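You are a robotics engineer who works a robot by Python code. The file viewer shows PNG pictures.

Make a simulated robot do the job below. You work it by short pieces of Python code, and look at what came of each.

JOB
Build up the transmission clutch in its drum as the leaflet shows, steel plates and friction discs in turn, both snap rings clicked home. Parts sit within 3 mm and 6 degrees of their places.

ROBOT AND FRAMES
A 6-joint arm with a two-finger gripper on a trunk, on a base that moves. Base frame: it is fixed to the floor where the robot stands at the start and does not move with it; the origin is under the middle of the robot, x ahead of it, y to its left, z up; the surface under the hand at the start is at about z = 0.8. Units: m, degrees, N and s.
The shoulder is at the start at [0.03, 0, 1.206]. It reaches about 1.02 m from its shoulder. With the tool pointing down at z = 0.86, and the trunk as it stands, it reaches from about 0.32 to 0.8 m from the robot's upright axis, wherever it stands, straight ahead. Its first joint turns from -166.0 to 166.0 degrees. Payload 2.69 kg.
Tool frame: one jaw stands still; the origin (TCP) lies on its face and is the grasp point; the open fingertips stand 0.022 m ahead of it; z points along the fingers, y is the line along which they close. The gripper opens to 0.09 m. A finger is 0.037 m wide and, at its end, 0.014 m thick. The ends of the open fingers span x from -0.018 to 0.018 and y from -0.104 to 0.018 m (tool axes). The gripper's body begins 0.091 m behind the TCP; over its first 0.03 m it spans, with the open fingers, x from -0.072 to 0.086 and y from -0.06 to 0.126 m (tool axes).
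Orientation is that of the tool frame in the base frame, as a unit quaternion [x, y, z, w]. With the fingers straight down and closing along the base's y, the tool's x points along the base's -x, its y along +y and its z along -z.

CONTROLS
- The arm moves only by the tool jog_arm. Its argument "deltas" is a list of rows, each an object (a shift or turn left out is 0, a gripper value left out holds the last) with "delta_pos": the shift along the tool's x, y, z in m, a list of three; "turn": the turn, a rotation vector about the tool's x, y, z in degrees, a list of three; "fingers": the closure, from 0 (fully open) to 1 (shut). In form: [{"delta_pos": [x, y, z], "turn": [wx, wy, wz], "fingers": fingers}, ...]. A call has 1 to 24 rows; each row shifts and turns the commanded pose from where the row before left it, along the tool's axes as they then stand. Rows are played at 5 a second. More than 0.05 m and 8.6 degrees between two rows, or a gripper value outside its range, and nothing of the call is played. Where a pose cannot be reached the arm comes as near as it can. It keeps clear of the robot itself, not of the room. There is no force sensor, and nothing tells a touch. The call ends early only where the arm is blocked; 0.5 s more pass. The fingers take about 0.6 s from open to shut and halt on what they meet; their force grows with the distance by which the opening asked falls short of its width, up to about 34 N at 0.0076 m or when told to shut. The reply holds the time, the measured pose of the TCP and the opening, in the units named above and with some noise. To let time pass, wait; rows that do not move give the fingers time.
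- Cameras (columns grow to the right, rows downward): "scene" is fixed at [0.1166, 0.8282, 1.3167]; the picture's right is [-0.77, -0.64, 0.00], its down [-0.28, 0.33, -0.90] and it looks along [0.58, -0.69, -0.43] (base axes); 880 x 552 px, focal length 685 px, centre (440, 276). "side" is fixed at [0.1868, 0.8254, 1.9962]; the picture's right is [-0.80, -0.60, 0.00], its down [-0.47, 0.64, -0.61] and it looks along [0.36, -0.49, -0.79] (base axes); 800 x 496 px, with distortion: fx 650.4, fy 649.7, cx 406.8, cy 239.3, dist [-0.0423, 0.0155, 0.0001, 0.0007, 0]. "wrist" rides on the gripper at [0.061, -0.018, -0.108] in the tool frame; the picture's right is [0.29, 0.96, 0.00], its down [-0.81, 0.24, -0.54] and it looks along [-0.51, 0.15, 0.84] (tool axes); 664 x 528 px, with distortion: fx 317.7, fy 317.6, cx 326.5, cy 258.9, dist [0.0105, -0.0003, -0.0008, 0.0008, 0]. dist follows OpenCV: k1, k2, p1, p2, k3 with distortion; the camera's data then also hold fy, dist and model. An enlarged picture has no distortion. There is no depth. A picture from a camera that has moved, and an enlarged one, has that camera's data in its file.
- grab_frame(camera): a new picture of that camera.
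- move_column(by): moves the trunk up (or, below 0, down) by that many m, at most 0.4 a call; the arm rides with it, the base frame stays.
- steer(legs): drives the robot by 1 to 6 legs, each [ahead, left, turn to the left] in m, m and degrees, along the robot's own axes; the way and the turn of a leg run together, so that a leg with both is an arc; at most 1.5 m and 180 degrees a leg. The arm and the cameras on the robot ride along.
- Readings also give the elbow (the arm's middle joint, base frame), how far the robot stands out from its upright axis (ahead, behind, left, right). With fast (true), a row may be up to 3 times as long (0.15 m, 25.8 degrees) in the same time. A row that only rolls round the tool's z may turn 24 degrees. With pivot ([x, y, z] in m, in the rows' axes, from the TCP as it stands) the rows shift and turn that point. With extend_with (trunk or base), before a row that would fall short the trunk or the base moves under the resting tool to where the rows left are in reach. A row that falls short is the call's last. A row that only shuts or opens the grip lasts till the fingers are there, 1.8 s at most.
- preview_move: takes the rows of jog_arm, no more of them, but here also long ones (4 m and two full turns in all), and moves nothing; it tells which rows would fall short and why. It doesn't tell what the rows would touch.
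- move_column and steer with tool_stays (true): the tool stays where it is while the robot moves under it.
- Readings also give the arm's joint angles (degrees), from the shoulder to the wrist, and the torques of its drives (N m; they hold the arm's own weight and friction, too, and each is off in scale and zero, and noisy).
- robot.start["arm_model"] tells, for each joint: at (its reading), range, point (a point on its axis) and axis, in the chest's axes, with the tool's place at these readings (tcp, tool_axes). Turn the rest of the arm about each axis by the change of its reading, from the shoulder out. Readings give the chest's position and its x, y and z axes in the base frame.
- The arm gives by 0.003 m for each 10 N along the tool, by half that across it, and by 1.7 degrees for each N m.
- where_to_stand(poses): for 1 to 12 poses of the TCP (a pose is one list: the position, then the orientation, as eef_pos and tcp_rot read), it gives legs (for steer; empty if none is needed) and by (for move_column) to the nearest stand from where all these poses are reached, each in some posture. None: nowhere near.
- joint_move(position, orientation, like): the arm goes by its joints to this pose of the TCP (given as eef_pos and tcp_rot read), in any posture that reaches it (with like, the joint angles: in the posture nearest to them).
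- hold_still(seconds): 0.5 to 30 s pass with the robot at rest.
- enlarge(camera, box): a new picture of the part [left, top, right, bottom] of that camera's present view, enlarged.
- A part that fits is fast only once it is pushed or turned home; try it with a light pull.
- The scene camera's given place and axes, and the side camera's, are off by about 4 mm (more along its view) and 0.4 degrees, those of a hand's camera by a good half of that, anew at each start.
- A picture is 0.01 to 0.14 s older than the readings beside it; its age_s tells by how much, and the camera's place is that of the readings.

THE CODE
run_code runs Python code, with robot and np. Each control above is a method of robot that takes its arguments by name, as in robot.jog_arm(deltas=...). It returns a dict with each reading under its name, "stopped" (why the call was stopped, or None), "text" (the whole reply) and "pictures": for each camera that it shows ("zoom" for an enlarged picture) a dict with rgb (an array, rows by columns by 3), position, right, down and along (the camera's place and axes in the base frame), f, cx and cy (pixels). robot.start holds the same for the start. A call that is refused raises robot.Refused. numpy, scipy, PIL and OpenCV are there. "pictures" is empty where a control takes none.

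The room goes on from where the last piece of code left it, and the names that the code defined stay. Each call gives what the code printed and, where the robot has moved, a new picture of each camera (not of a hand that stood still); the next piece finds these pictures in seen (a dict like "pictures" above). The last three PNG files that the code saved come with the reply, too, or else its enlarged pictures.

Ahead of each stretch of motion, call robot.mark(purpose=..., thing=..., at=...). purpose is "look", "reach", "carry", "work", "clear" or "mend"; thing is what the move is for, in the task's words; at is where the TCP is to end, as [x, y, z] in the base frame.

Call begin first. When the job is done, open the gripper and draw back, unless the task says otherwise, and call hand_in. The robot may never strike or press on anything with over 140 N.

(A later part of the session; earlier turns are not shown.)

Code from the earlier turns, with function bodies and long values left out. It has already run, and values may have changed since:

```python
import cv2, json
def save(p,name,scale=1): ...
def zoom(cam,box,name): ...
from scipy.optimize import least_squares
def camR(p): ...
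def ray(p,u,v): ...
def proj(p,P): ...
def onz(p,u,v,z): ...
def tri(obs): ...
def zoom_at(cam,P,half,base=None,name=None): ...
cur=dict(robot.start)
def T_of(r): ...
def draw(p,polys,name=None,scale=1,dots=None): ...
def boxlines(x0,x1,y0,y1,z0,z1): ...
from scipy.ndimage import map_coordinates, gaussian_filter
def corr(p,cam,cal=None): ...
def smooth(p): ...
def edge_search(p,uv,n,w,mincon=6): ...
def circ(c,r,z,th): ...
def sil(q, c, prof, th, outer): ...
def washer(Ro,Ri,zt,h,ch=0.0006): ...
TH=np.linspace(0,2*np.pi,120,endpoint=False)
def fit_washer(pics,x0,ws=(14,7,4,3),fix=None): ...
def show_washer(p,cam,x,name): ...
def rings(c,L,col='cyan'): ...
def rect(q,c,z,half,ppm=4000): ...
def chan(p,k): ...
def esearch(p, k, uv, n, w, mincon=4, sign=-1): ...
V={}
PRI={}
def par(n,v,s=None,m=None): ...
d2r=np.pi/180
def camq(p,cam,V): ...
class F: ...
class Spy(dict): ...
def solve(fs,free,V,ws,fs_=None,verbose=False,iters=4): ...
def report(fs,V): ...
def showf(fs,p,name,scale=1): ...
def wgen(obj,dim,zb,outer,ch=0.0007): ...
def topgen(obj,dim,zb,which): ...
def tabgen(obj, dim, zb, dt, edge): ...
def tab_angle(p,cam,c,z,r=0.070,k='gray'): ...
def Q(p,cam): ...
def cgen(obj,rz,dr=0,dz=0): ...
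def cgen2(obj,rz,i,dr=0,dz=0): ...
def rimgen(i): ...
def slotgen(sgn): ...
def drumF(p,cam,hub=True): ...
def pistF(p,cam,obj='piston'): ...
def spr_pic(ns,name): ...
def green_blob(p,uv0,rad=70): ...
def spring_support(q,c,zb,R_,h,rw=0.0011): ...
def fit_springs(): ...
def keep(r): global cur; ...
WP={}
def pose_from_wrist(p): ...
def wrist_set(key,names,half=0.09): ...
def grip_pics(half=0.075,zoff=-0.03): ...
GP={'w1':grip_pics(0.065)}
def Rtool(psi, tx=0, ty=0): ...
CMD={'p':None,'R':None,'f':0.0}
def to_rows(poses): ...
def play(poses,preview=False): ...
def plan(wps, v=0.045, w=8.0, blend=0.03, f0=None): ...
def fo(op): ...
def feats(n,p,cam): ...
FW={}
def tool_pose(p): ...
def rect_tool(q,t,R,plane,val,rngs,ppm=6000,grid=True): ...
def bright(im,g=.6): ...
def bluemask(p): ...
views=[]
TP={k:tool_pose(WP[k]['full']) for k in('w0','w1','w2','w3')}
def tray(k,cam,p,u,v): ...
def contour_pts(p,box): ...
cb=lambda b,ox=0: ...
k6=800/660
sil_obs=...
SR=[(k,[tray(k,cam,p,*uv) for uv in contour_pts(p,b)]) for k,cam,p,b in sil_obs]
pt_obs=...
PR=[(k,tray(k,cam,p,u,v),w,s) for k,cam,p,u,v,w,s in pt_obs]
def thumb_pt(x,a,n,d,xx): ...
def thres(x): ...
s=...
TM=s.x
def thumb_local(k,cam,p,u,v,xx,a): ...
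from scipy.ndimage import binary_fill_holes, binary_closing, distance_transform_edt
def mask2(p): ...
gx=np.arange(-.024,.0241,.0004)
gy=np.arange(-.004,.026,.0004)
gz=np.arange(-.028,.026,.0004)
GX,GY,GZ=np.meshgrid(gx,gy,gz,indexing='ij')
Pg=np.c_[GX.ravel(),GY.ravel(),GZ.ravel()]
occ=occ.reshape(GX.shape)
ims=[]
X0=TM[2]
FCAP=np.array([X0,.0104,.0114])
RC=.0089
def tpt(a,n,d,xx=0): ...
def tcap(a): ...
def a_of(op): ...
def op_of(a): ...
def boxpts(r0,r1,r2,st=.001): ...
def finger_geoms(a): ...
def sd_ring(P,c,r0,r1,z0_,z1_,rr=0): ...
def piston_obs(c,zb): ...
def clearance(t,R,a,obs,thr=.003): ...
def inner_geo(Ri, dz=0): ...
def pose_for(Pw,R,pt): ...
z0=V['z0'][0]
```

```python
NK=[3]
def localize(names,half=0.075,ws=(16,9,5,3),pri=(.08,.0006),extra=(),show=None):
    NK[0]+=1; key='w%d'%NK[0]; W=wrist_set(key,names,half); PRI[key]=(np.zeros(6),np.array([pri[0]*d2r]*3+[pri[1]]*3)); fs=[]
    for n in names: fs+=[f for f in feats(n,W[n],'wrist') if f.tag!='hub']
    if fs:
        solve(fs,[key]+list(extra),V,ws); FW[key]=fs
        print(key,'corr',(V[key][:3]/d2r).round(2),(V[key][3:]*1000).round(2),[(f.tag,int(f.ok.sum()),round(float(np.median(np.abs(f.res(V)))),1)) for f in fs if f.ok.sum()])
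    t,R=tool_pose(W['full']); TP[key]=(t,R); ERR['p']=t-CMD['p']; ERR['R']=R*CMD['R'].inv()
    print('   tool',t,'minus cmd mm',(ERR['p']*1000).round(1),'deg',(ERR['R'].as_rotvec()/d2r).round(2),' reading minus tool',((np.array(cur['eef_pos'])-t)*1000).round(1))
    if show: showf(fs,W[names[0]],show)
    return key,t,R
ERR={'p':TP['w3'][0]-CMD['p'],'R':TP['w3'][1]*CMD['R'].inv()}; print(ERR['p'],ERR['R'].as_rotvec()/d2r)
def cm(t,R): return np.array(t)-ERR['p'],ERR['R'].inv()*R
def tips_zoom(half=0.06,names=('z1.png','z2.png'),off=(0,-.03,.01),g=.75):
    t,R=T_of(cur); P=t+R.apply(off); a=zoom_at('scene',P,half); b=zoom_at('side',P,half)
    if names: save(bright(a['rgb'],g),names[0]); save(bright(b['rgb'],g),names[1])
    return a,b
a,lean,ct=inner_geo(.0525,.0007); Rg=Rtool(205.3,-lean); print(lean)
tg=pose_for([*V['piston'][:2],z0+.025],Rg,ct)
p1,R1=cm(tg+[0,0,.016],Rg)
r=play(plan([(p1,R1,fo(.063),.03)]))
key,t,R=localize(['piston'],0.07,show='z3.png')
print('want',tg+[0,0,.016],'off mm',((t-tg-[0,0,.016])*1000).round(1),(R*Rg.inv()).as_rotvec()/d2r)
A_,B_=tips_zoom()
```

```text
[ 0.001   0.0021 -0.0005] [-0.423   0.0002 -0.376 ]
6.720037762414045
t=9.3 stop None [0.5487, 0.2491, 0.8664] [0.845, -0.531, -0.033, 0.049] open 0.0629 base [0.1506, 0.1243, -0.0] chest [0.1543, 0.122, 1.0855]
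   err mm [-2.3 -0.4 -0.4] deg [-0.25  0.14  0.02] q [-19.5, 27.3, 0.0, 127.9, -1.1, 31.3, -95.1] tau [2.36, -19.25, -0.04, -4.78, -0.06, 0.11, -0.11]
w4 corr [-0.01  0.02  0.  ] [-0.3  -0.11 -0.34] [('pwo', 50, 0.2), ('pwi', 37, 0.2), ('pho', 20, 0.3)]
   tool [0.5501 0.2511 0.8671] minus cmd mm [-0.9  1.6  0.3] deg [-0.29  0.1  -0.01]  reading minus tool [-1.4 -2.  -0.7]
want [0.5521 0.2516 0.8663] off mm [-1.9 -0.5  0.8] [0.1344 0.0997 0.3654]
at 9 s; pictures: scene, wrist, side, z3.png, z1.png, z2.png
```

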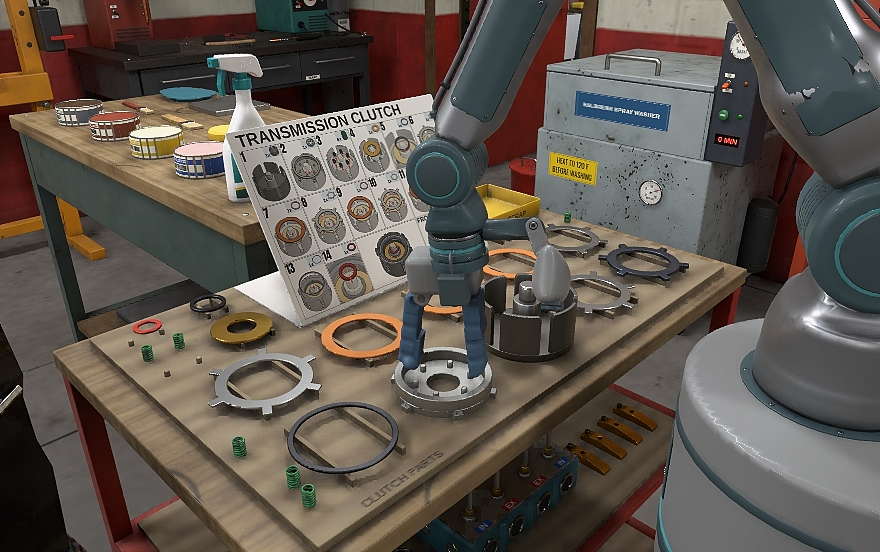

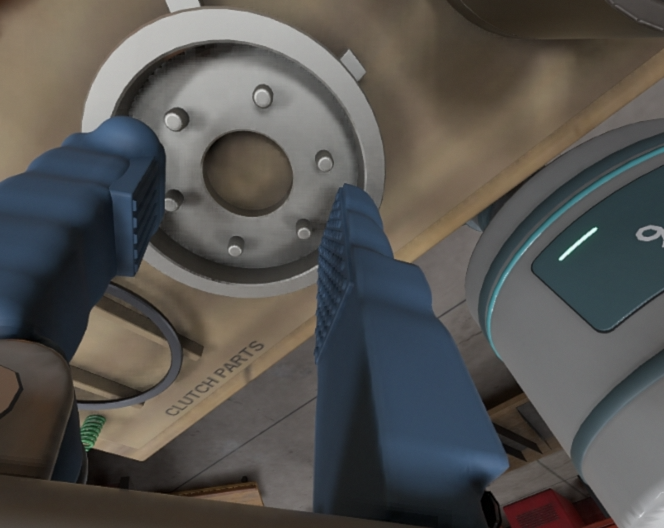

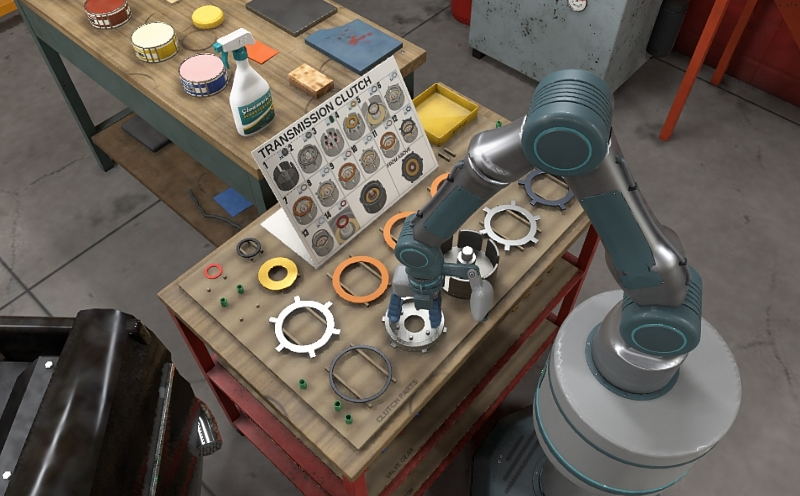

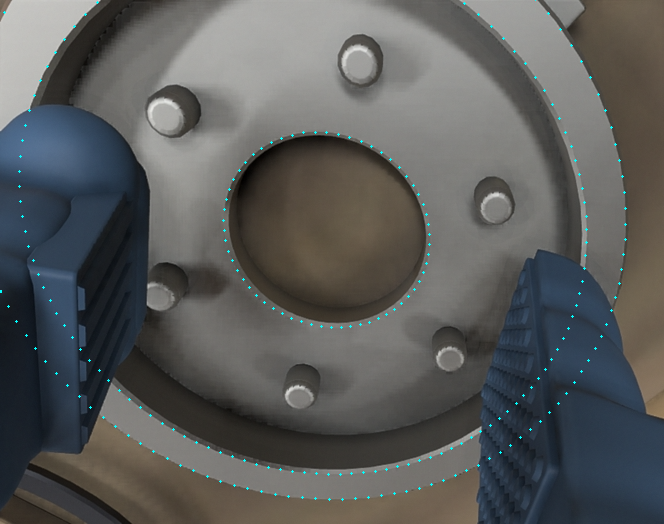

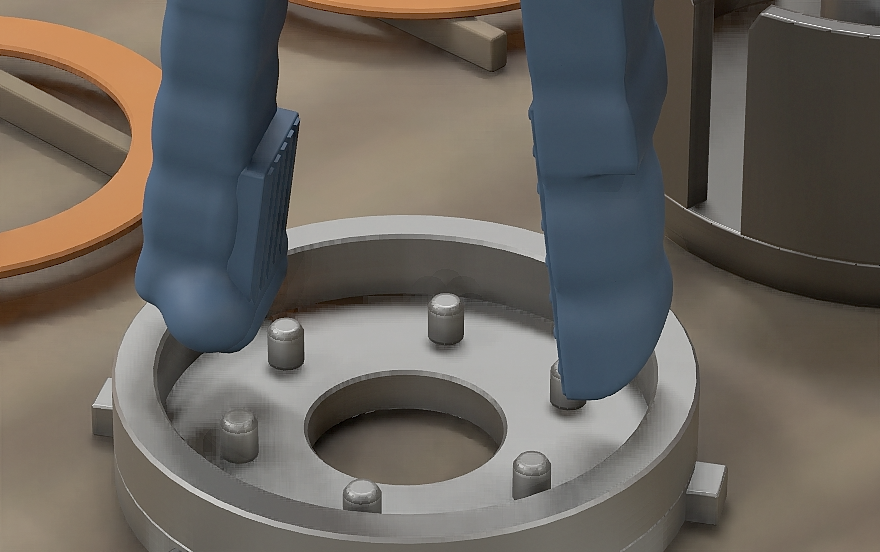

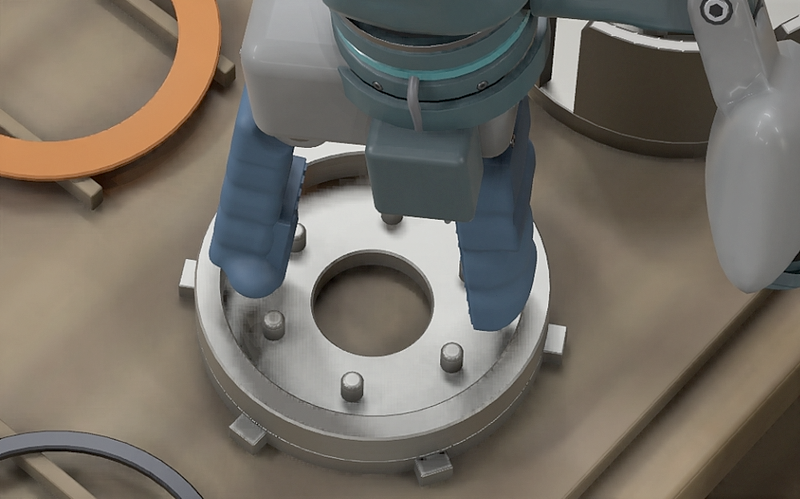

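```python
def capsule_outline(q,A,B,r):
    out=[]
    for C in(A,B):
        d=C-q['position']; d/=np.linalg.norm(d); e1=np.cross(d,[0,0,1.]); e1/=np.linalg.norm(e1); e2=np.cross(d,e1)
        out.append(C+r*(np.cos(TH)[:,None]*e1+np.sin(TH)[:,None]*e2))
    P=np.vstack(out); idx=cv2.convexHull(proj(q,P).astype(np.float32),returnPoints=False)[:,0]; return P[np.r_[idx,idx[0]]]
def finger_polys(q,t,R,a):
    ex=np.array([1,0,0.]); W=lambda P:t+R.apply(P)
    pad=np.array([tpt(a,n,d,x) for n,d,x in[(.0052,.057,-.0136),(.0052,.057,.0136),(.0075,.1003,.0136),(.0075,.1003,-.0136),(.0052,.057,-.0136)]])
    fp=np.array([[X0+x,.0014,z] for x,z in[(-.016,-.046),(.016,-.046),(.016,.0203),(-.016,.0203),(-.016,-.046)]])
    return [(capsule_outline(q,W(FCAP-.0095*ex),W(FCAP+.0095*ex),RC),'yellow'),(capsule_outline(q,W(tcap(a)-.0136*ex),W(tcap(a)+.0136*ex),RC),'yellow'),(W(pad),'red'),(W(fp),'red')]
def show_fingers(p,cam,t,R,a,name,more=(),scale=1.3,g=.75):
    q=dict(Q(p,cam)); q['rgb']=bright(p['rgb'],g); return draw(q,finger_polys(q,t,R,a)+list(more),name,scale)
aa=a_of(cur['opening'])
show_fingers(A_,'scene',t,R,aa,'z1.png',rings(V['piston'],[(.053,z0+.025)]));show_fingers(B_,'side',t,R,aa,'z2.png');show_fingers(WP[key]['full'],'wrist',t,R,aa,'z3.png',scale=2)
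```

```text
at 9 s; pictures: z1.png, z2.png, z3.png
```

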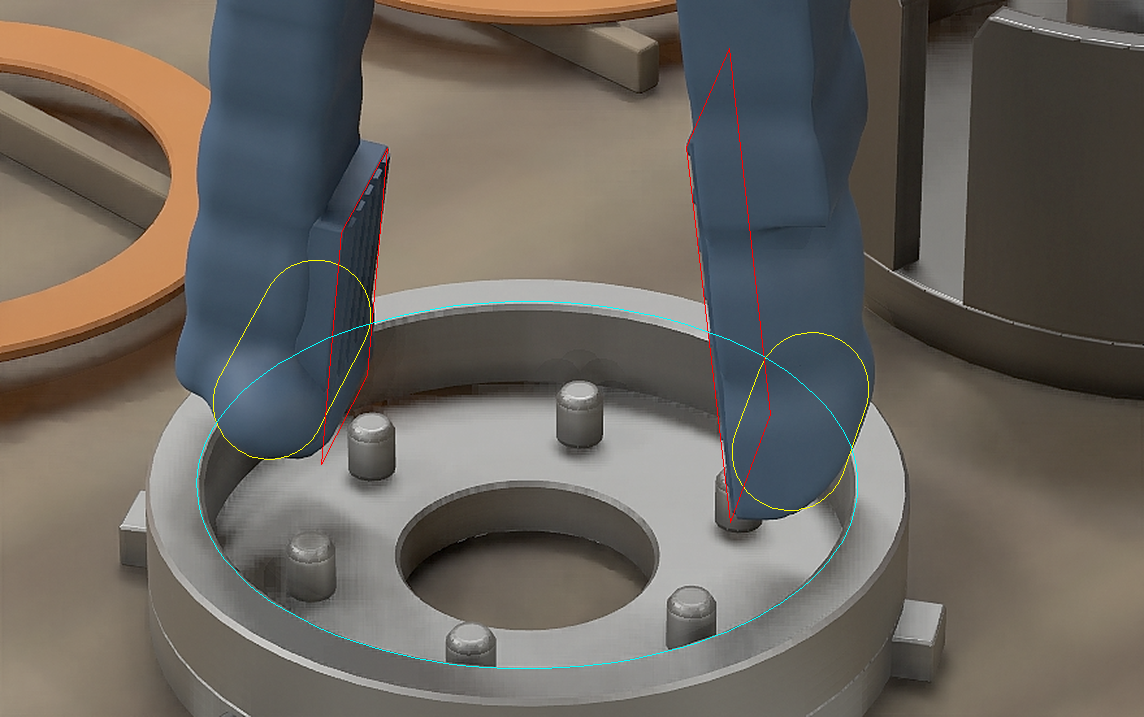

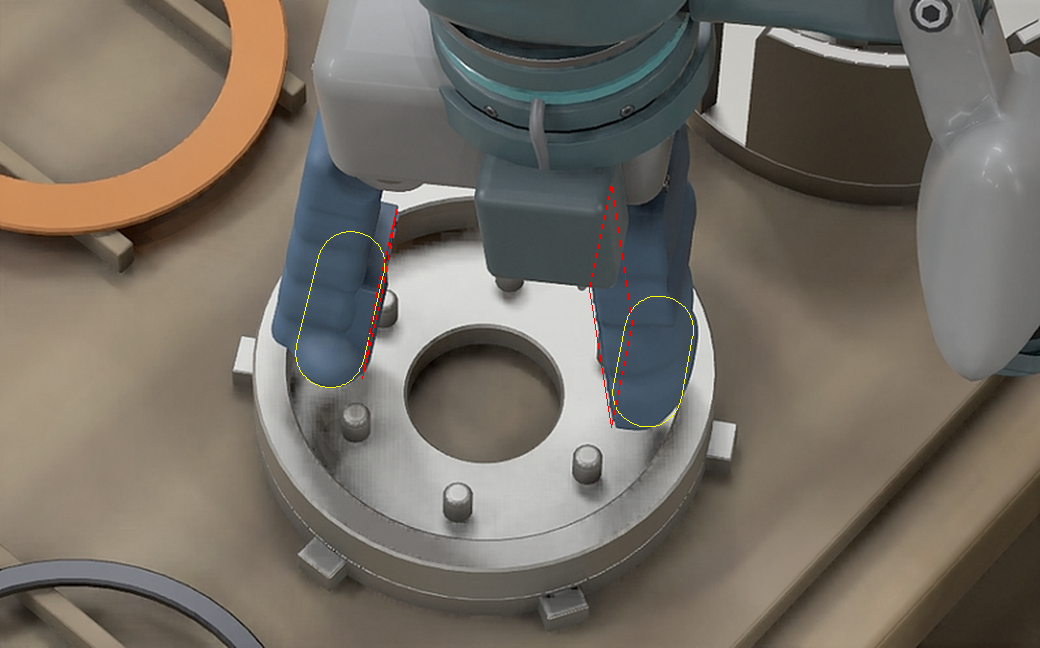

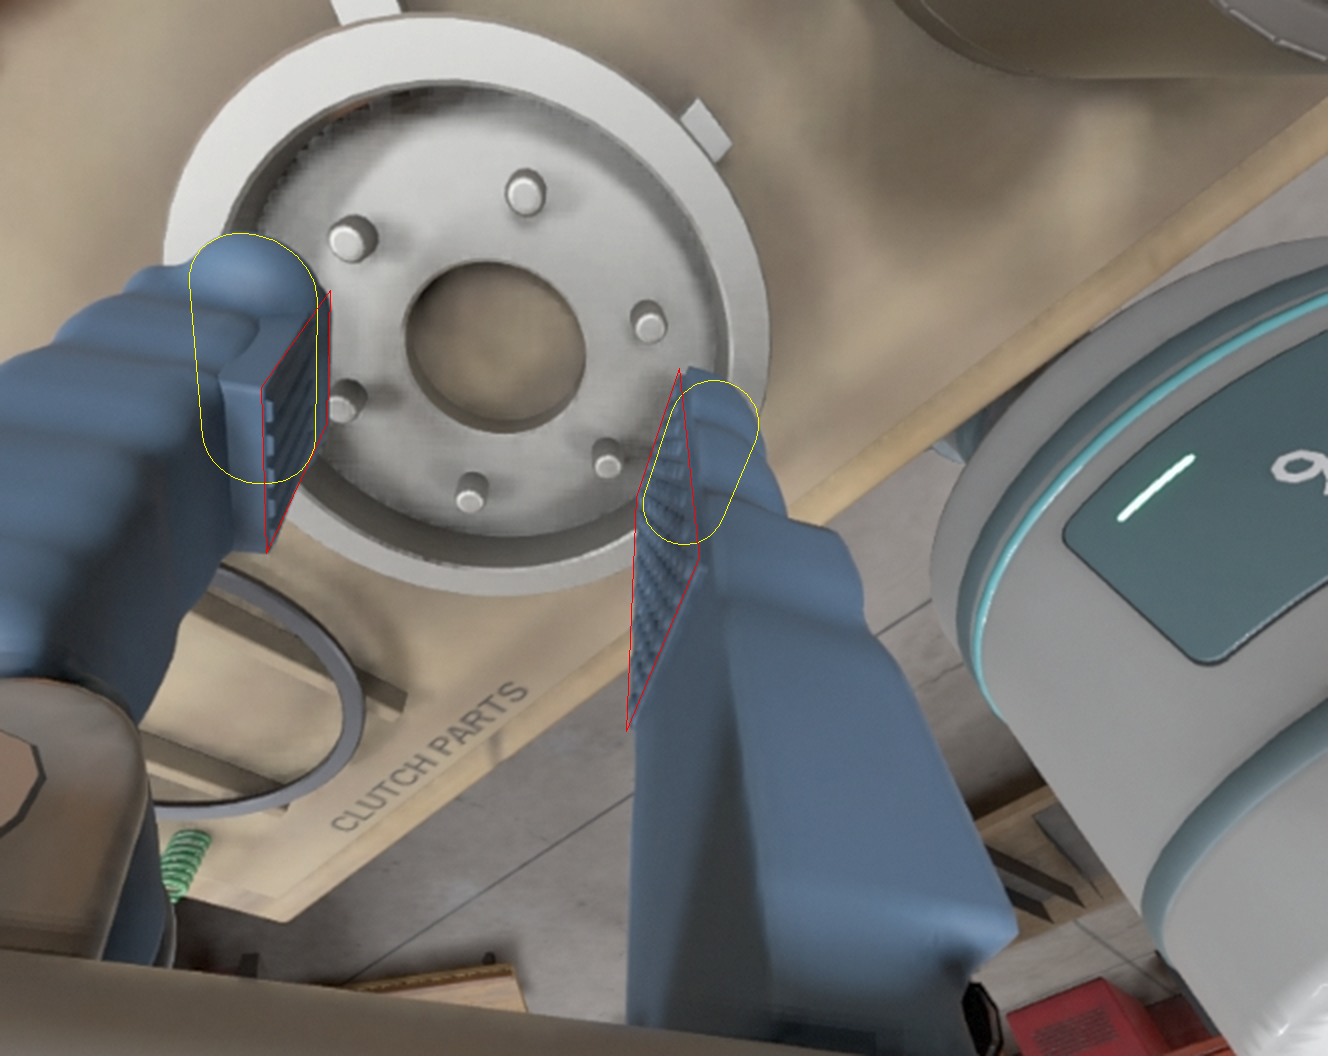

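```python
GP['w4']={'scene':A_,'side':B_}
gx2=np.arange(-.026,.0261,.0004);gn=np.arange(-.026,.012,.0004);gd=np.arange(.05,.106,.0004)
GX,GN,GD=np.meshgrid(gx2,gn,gd,indexing='ij'); occ=np.ones(GX.size,bool)
a0=TM[3]/d2r
tv=[('w0','scene',GP['w0']['scene'],a0),('w1','scene',GP['w1']['scene'],a0),('w2','scene',GP['w2']['scene'],a0),('w3','scene',GP['w3']['scene2'],13),('w3','side',GP['w3']['side2'],13),('w3','wrist',GP['w3']['wthumb'],13),('w4','scene',A_,aa),('w4','side',B_,aa),('w2','wrist',WP['w2']['full'],a0)]
for k,cam,p,al in tv:
    m=cv2.dilate(mask2(p).astype(np.uint8),np.ones((2,2),np.uint8))>0; q=Q(p,cam); t_,R_=TP[k]; c_,s_=np.cos(al*d2r),np.sin(al*d2r)
    for sx in(1,-1):
        P=np.c_[X0+sx*GX.ravel(),TM[0]+GN.ravel()*c_-GD.ravel()*s_,TM[1]+GN.ravel()*s_+GD.ravel()*c_]; uv=proj(q,t_+R_.apply(P)); H,W=m.shape
        ins=(uv[:,0]>3)&(uv[:,0]<W-3)&(uv[:,1]>3)&(uv[:,1]<H-3)&((GD.ravel()>.07)|(cam!='side')); u=np.clip(uv[:,0].astype(int),0,W-1); v=np.clip(uv[:,1].astype(int),0,H-1)
        occ&=m[v,u]|~ins
occ=occ.reshape(GX.shape); THOCC=occ; ims=[]
for d_ in(.06,.07,.08,.086,.088,.090,.092,.094,.096,.099):
    sl=occ[:,:,np.argmin(abs(gd-d_))]
    print('d',d_,'x',(gx2[sl.any(1)][[0,-1]]*1000).round(1),'back n at x=0,6,10,12,14,16:',[round(float(gn[sl[np.argmin(abs(gx2-x))]].min()*1000),1) if sl[np.argmin(abs(gx2-x))].any() else None for x in(0,.006,.01,.012,.014,.016)])
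    ims.append(cv2.resize(sl.T.astype(np.uint8)*200+30,None,fx=2,fy=2,interpolation=0))
save(np.vstack([np.hstack(ims[:5]),np.hstack(ims[5:])]),'z1.png')
save(np.hstack([cv2.resize(occ[np.argmin(abs(gx2-x))].T.astype(np.uint8)*200+30,None,fx=3,fy=3,interpolation=0) for x in(0,.008,.012,.015)]),'z2.png')
```

```text
d 0.06 x [-19.6  19.6] back n at x=0,6,10,12,14,16: [-21.6, -20.0, -18.4, -18.0, -16.4, -13.2]
d 0.07 x [-20.8  20.8] back n at x=0,6,10,12,14,16: [-20.4, -20.0, -19.2, -18.8, -17.6, -15.2]
d 0.08 x [-20.8  20.8] back n at x=0,6,10,12,14,16: [-19.2, -18.8, -18.4, -17.6, -16.4, -12.8]
d 0.086 x [-22.4  22.4] back n at x=0,6,10,12,14,16: [-18.8, -18.8, -18.4, -18.0, -17.2, -14.4]
d 0.088 x [-22.4  22.4] back n at x=0,6,10,12,14,16: [-18.8, -18.4, -18.4, -18.4, -17.2, -14.0]
d 0.09 x [-23.2  23.2] back n at x=0,6,10,12,14,16: [-18.8, -18.4, -18.4, -18.4, -17.2, -12.4]
d 0.092 x [-22.8  22.8] back n at x=0,6,10,12,14,16: [-18.4, -18.4, -18.4, -18.0, -16.4, -12.0]
d 0.094 x [-22.  22.] back n at x=0,6,10,12,14,16: [-18.4, -18.4, -18.0, -16.4, -12.8, -10.8]
d 0.096 x [-21.2  21.2] back n at x=0,6,10,12,14,16: [-18.4, -18.4, -15.2, -12.4, -10.8, -10.0]
d 0.099 x [-18.  18.] back n at x=0,6,10,12,14,16: [-18.0, -14.8, -11.6, -10.4, -9.2, -7.2]
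at 9 s; pictures: z1.png, z2.png
```

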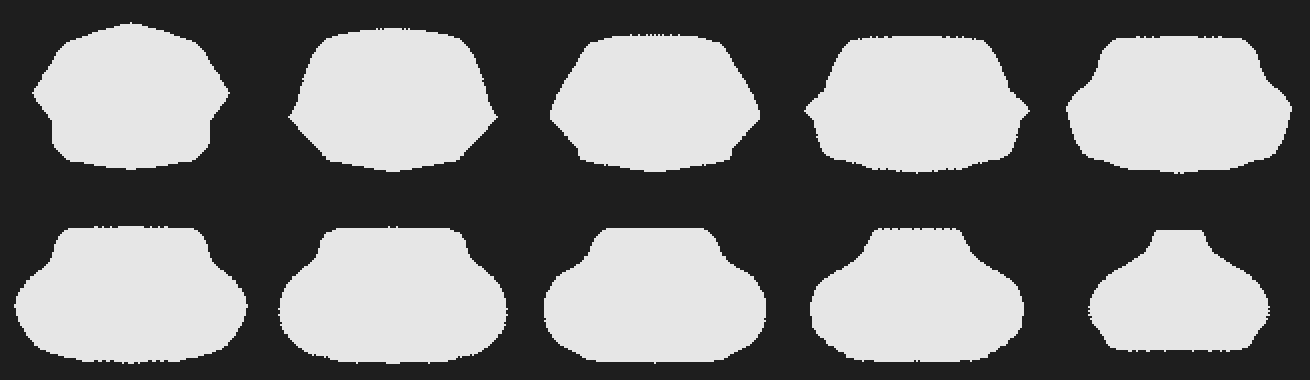

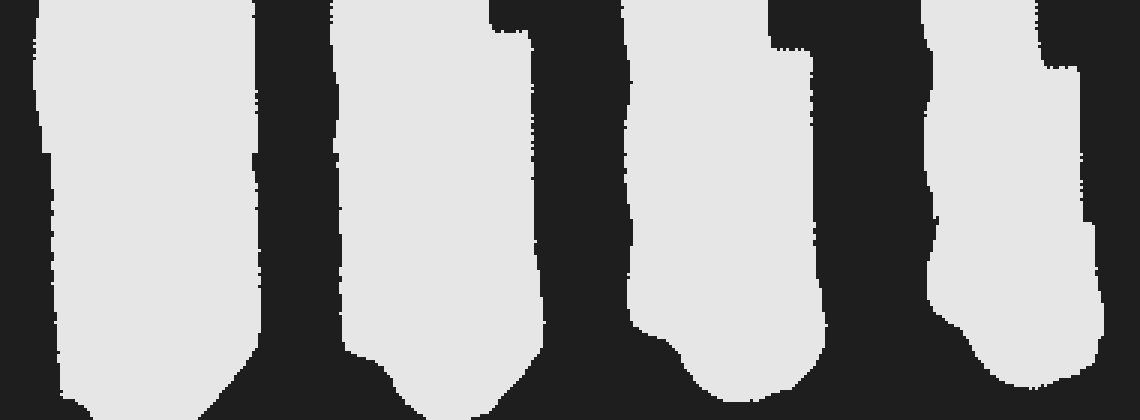

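```python
_fg=finger_geoms
def finger_geoms(a):
    g=_fg(a); B=boxpts((-.0135,.0135),(-.0182,.001),(0.0,.093),.0015); c,s=np.cos(a*d2r),np.sin(a*d2r)
    g['tbody']=(np.c_[X0+B[:,0],TM[0]+B[:,1]*c-B[:,2]*s,TM[1]+B[:,1]*s+B[:,2]*c],0); return g
print(clearance(tg,Rg,a_of(.063),piston_obs(V['piston'],z0)))
p1,R1=cm(tg+[0,0,.009],Rg); p2,_=cm(tg+[0,0,-.0002],Rg)
r=play(plan([(p1,R1,None,.01),(p2,R1,None,.006)]))
key,t,R=localize(['piston'],0.07)
print('off mm',((t-tg)*1000).round(1),(R*Rg.inv()).as_rotvec()/d2r,clearance(t,R,a_of(cur['opening']),piston_obs(V['piston'],z0)))
A_,B_=tips_zoom(names=None); aa=a_of(cur['opening'])
show_fingers(A_,'scene',t,R,aa,'z1.png',rings(V['piston'],[(.053,z0+.025)]));save(bright(B_['rgb']),'z2.png');save(bright(WP[key]['piston']['rgb']),'z3.png')
```

```text
{'fpad-pins': -0.1, 'fbody-pwall': 1.9, 'fcap-pwall': 0.1, 'tpad-pins': 0.5, 'tbody-pwall': -0.1, 'tcap-pwall': 0.8, 'tcap-pins': 0.6}
t=10.3 stop None [0.5532, 0.2502, 0.8544] [0.843, -0.535, -0.031, 0.049] open 0.0629 base [0.1506, 0.1243, -0.0] chest [0.1539, 0.1218, 1.0856]
   err mm [0.2 0.2 4.6] deg [-0.27  0.03 -0.11] q [-19.3, 29.6, 0.0, 127.3, -1.3, 29.7, -94.6] tau [1.81, -16.43, -0.19, -3.44, -0.26, -0.29, -0.13]
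w5 corr [ 0.01 -0.    0.  ] [-0.07  0.34  0.55] [('pwo', 50, 0.0), ('pwi', 39, 0.0), ('pho', 18, 2.5)]
   tool [0.5537 0.2511 0.8532] minus cmd mm [0.7 1.1 3.4] deg [-0.27  0.09 -0.09]  reading minus tool [-0.5 -0.9  1.2]
off mm [ 1.6 -0.5  2.9] [ 0.0226 -0.0073 -0.077 ] {'fpad-pins': -0.3, 'fcap-pwall': 1.7, 'tpad-pins': -0.1, 'tbody-pwall': 2.5, 'tcap-pwall': -0.1}
at 10 s; pictures: scene, wrist, side, z1.png, z2.png, z3.png
```

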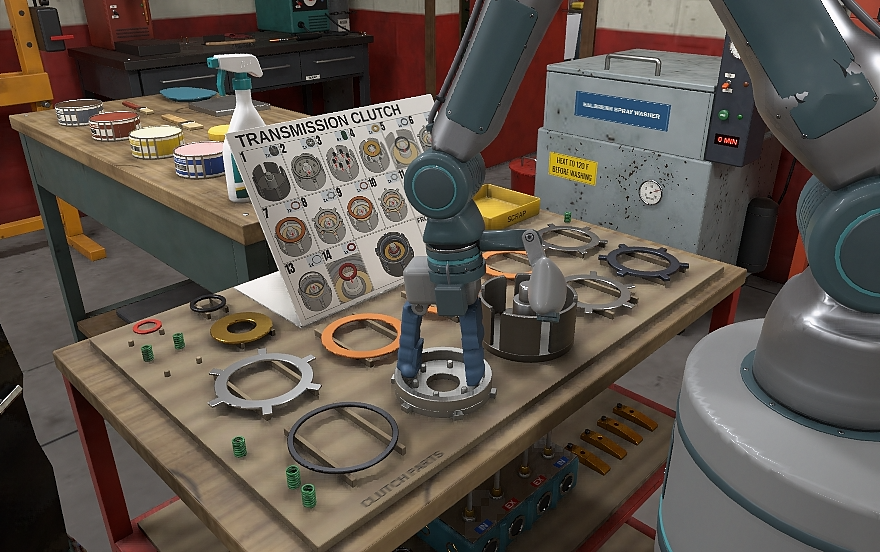

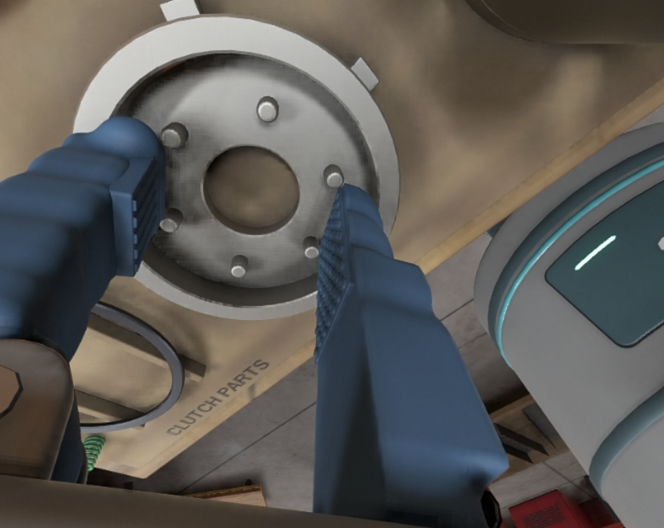

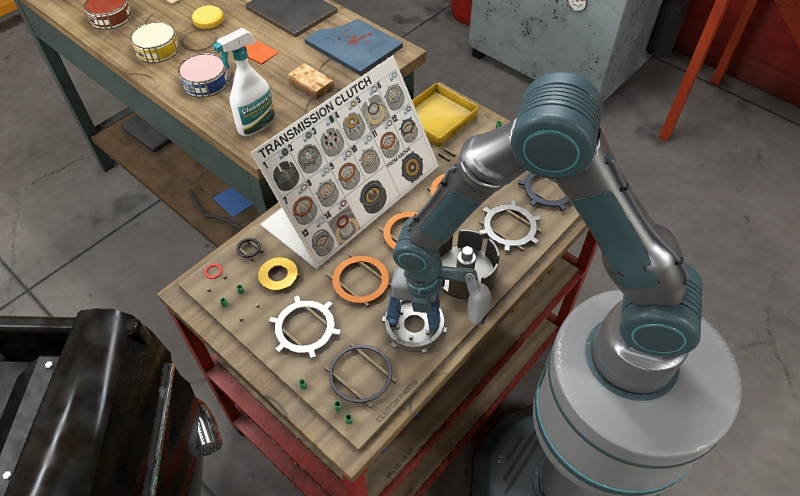

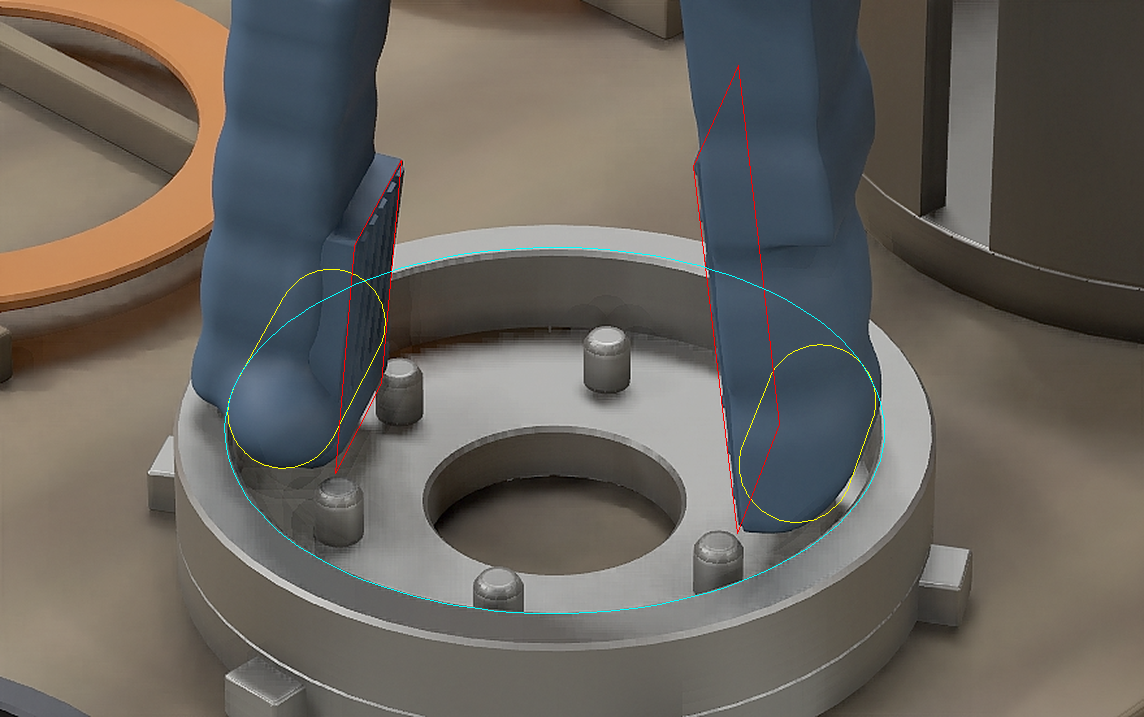

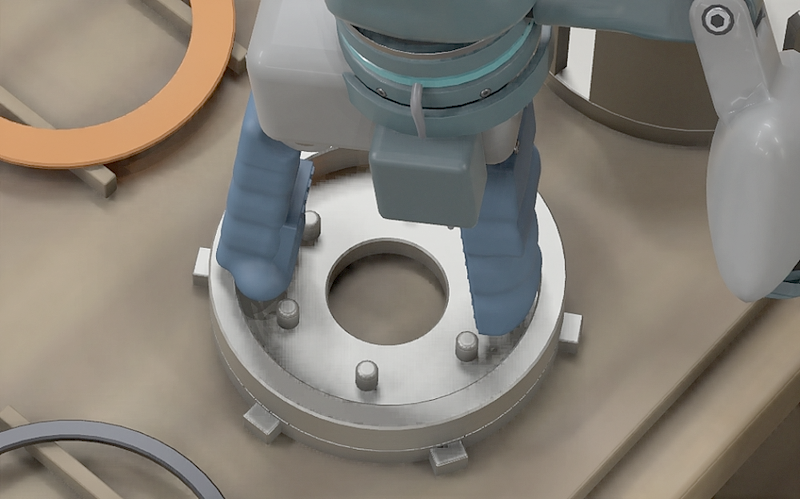

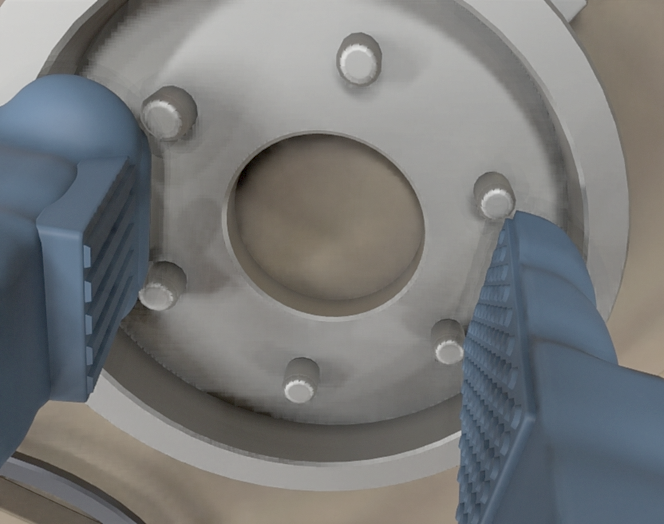

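```python
d=np.r_[(tg-t)[:2],0]; pc_=CMD['p'].copy()
r=play([(pc_+[0,0,.0035]+.3*d,CMD['R'],None),(pc_+[0,0,.0035]+d,CMD['R'],None),(pc_+[0,0,.0015]+d,CMD['R'],None),(pc_+d,CMD['R'],None)])
key,t,R=localize(['piston'],0.07)
print('off mm',((t-tg)*1000).round(1),(R*Rg.inv()).as_rotvec()/d2r,clearance(t,R,a_of(cur['opening']),piston_obs(V['piston'],z0)))
A_,B_=tips_zoom(names=None); aa=a_of(cur['opening'])
show_fingers(A_,'scene',t,R,aa,'z1.png',rings(V['piston'],[(.053,z0+.025)]));save(bright(WP[key]['piston']['rgb']),'z3.png')
```

```text
t=11.4 stop None [0.5531, 0.2503, 0.8502] [0.843, -0.535, -0.032, 0.047] open 0.063 base [0.1506, 0.1243, -0.0] chest [0.1541, 0.1217, 1.0855]
   err mm [ 1.7 -0.2  0.4] deg [-0.01  0.   -0.12] q [-19.4, 29.7, 0.0, 127.7, -1.0, 29.0, -94.8] tau [2.25, -18.95, -0.18, -4.23, -0.1, -0.06, -0.03]
w6 corr [0.02 0.01 0.01] [-0.58  0.39  0.69] [('pwo', 51, 0.2), ('pwi', 42, 0.2), ('pho', 20, 2.2)]
   tool [0.5519 0.2514 0.8511] minus cmd mm [0.5 0.9 1.4] deg [-0.08 -0.07 -0.02]  reading minus tool [ 1.2 -1.1 -0.9]
off mm [-0.2 -0.2  0.8] [ 0.2127 -0.1713 -0.0112] {'fpad-pins': 0.1, 'fbody-pwall': 2.3, 'fcap-pwall': -0.0, 'tpad-pins': 0.4, 'tbody-pwall': 1.0, 'tcap-pwall': 1.0, 'tcap-pins': 1.2}
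at 11 s; pictures: scene, wrist, side, z1.png, z3.png
```

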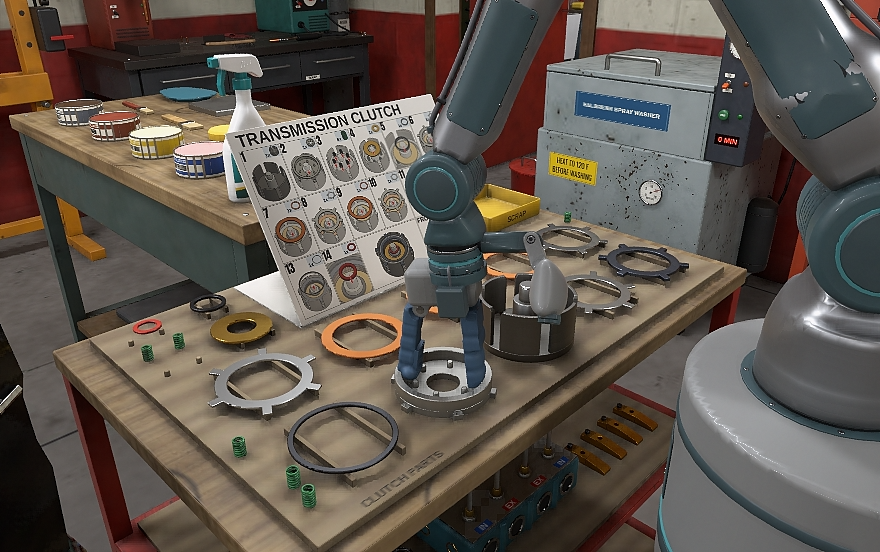

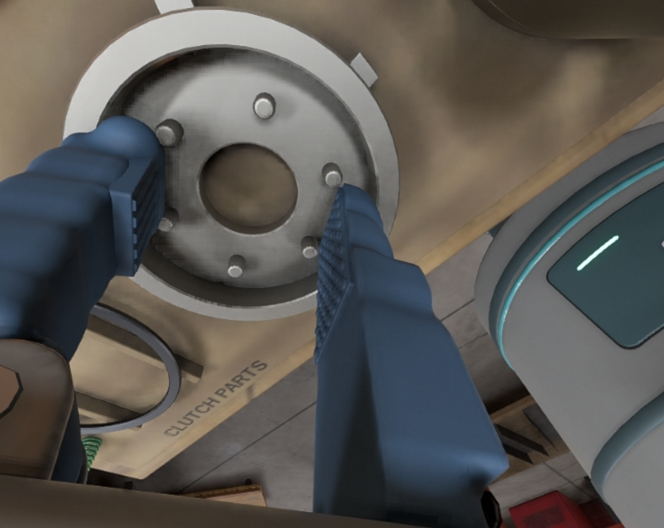

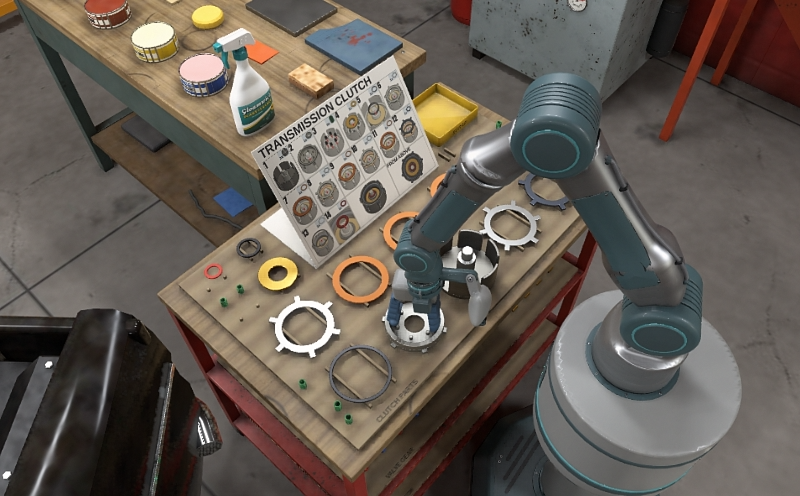

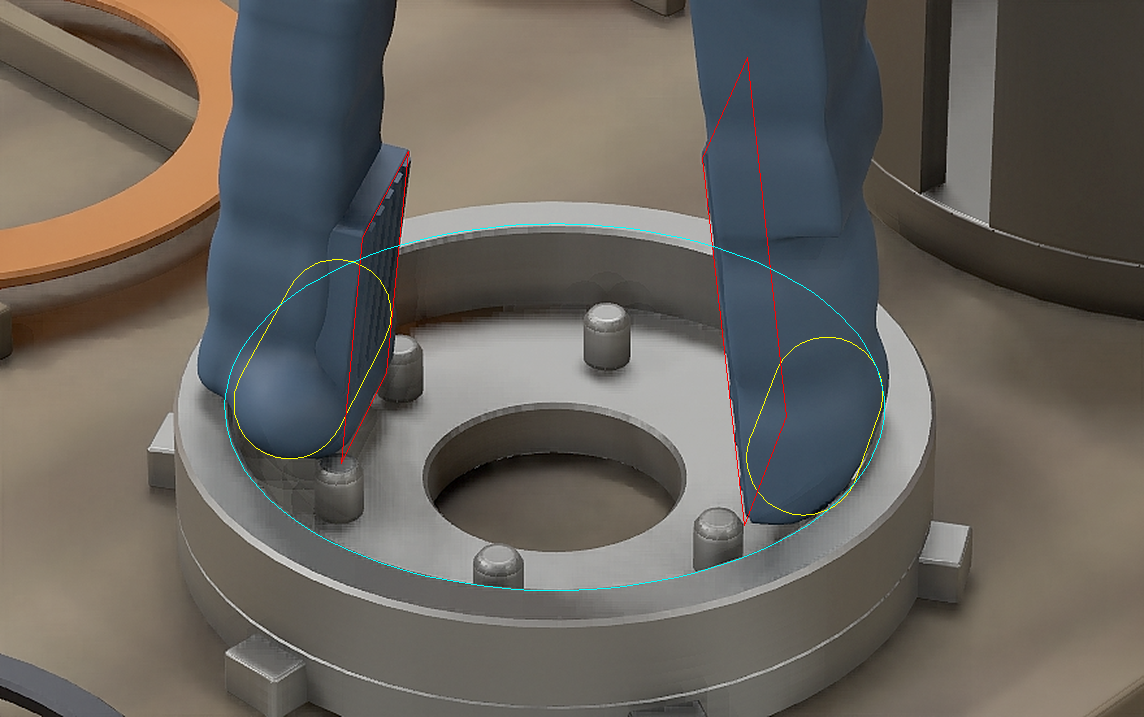

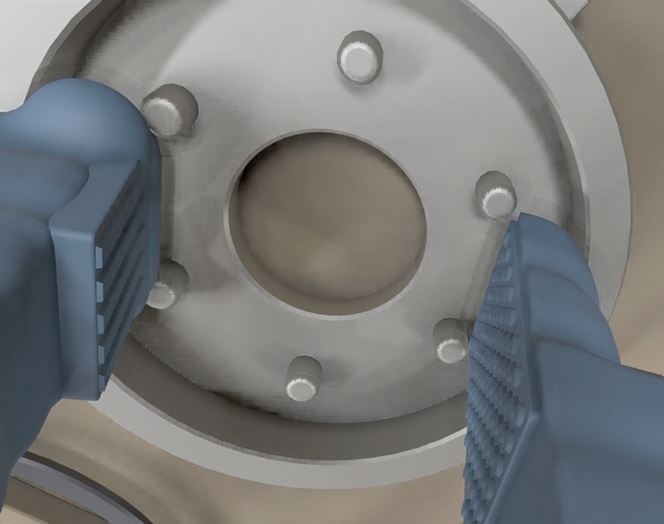

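```python
pc_=CMD['p'].copy(); Rc=CMD['R']
robot.mark(purpose='carry',thing='piston',at=[0.5425,0.078,0.861])
r=play([(pc_,Rc,fo(.0735)),(pc_,Rc,None)]+[(pc_+[0,0,h],Rc,None) for h in(.003,.009,.017,.022)])
key,t,R=localize([],0.07)
A_,B_=tips_zoom(0.09,names=('z1.png','z2.png'))
```

```text
t=13.3 stop None [0.55, 0.251, 0.8715] [0.843, -0.535, -0.031, 0.048] open 0.073 base [0.1506, 0.1244, -0.0] chest [0.1545, 0.122, 1.0854]
   err mm [-1.4  0.5 -0.3] deg [-0.17 -0.03 -0.12] q [-19.5, 26.8, 0.0, 127.6, -1.0, 31.9, -94.7] tau [2.22, -20.2, -0.01, -4.7, -0.1, 0.29, -0.1]
   tool [0.5516 0.2517 0.8715] minus cmd mm [ 0.2  1.2 -0.3] deg [-0.05 -0.07 -0.  ]  reading minus tool [-1.6 -0.7  0. ]
at 13 s; pictures: scene, wrist, side, z1.png, z2.png
```

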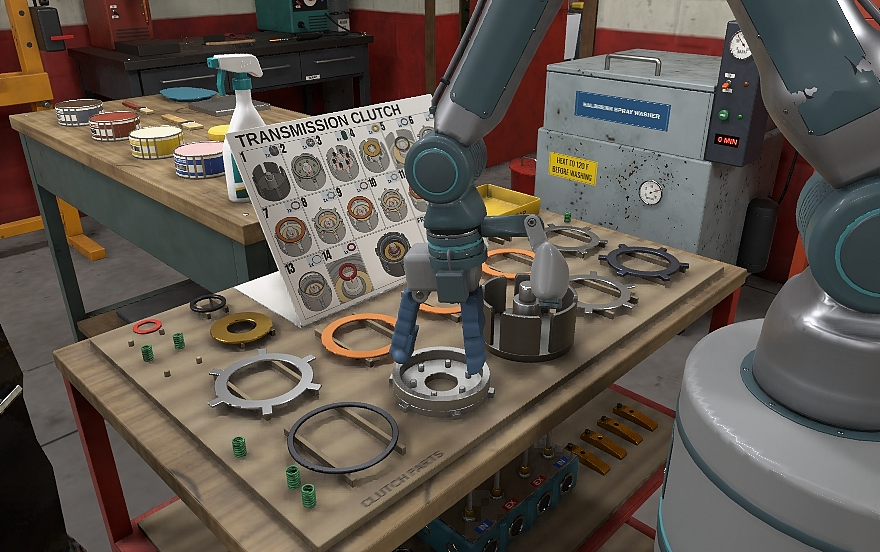

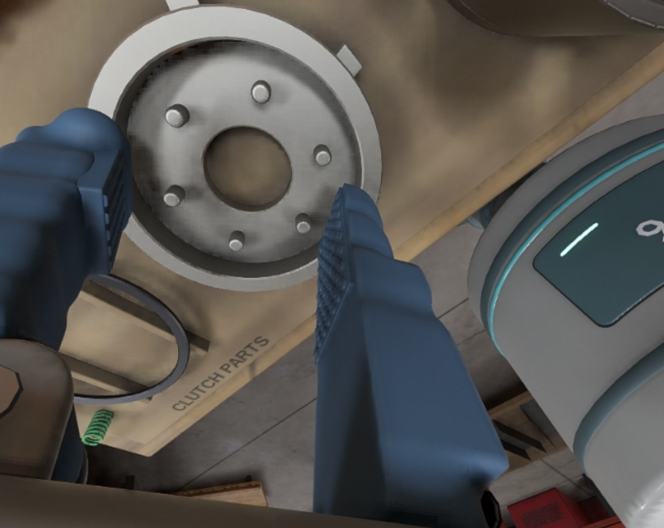

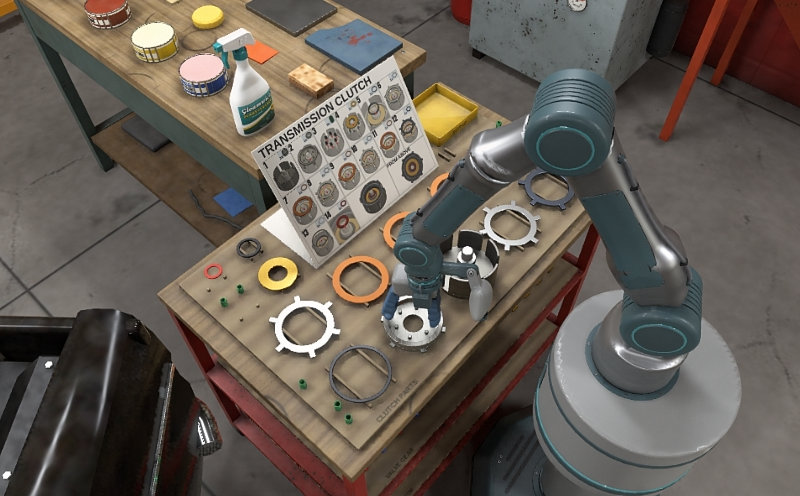

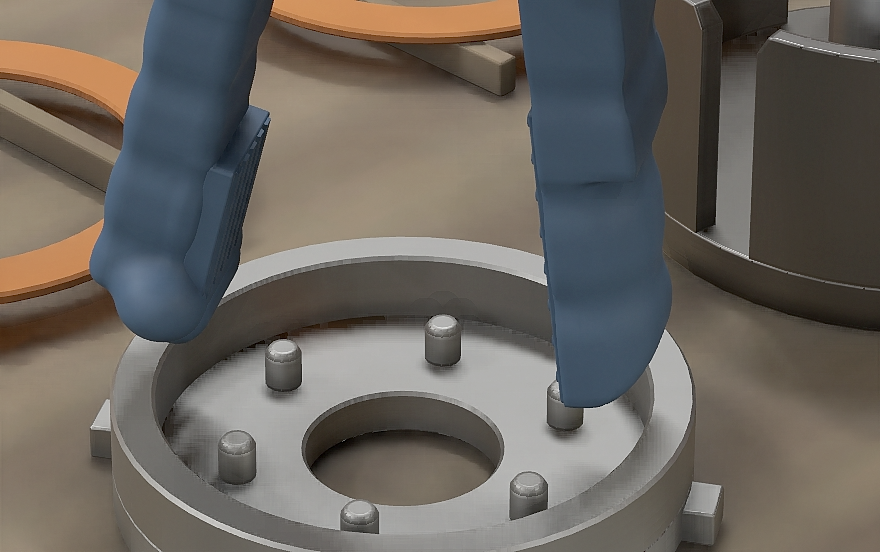

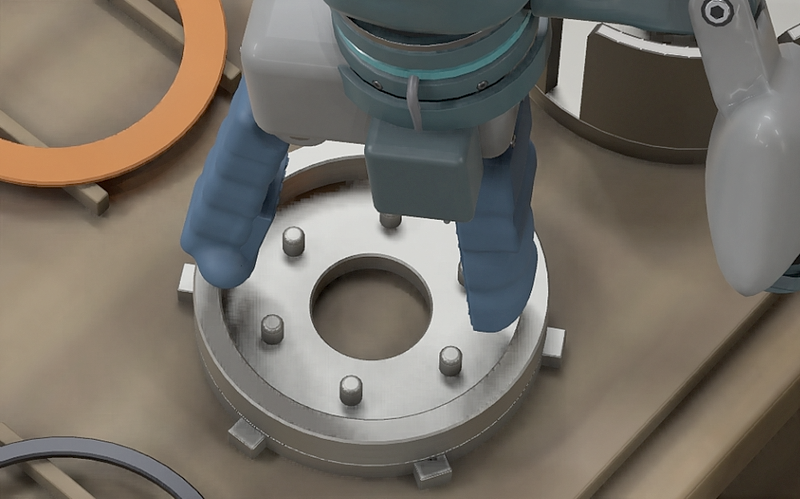

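```python
def pin_feats(p,cam,obj='piston',zb='z0'):
    def gen(V,t):
        c=V[obj]; k=np.floor(t); s=(t-k)*2*np.pi; a=c[2]+np.pi/6+k*np.pi/3
        return np.c_[c[0]+.036*np.cos(a)+.0024*np.cos(s),c[1]+.036*np.sin(a)+.0024*np.sin(s),np.full(len(t),V[zb][0]+.019)][None]
    return [F(p,cam,gen,(np.arange(6)[:,None]+np.linspace(.03,.97,12)[None]).ravel(),'lum',1,mincon=6,tag='pins')]
old=V['piston'].copy(); par('piston_old',old)
# freeze the old observations on their own copy of the parameter
ps=zoom_at('scene',[*old[:2],z0+.015],.09); pd_=zoom_at('side',[*old[:2],z0+.015],.09)
par('p2',old+[.003,.001,0]); PRI['p2']=(V['p2'].copy(),np.array([1,1,.05]))
fs=pistF(ps,'scene','p2')+pistF(pd_,'side','p2'); solve(fs,['p2'],V,(20,12,6,3)); fs+=pin_feats(pd_,'side','p2')+pin_feats(ps,'scene','p2'); solve(fs,['p2'],V,(5,3,3))
dd=V['p2']-old; print(V['p2'],dd[:2]*1000,dd[2]/d2r,'along thumb dir',dd[:2]@[np.cos(25.3*d2r),np.sin(25.3*d2r)]*1000); report(fs,V)
showf(fs,ps,'z1.png');showf(fs,pd_,'z2.png')
```

```text
[0.5828 0.2651 0.4455] [2.5028 0.8369] 0.2233820554137296 along thumb dir 2.6203578871658317
pwo scene 55 / 120 med 0.01 mad 0.02
pwi scene 64 / 120 med -0.01 mad 0.01
pho scene 60 / 60 med 0.01 mad 0.01
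pwo side 69 / 120 med -0.25 mad 2.01
pwi side 73 / 120 med 0.26 mad 0.26
pho side 60 / 60 med 0.01 mad 0.01
pins side 48 / 72 med -0.13 mad 0.29
pins scene 59 / 72 med -0.55 mad 0.97
at 13 s; pictures: z1.png, z2.png
```

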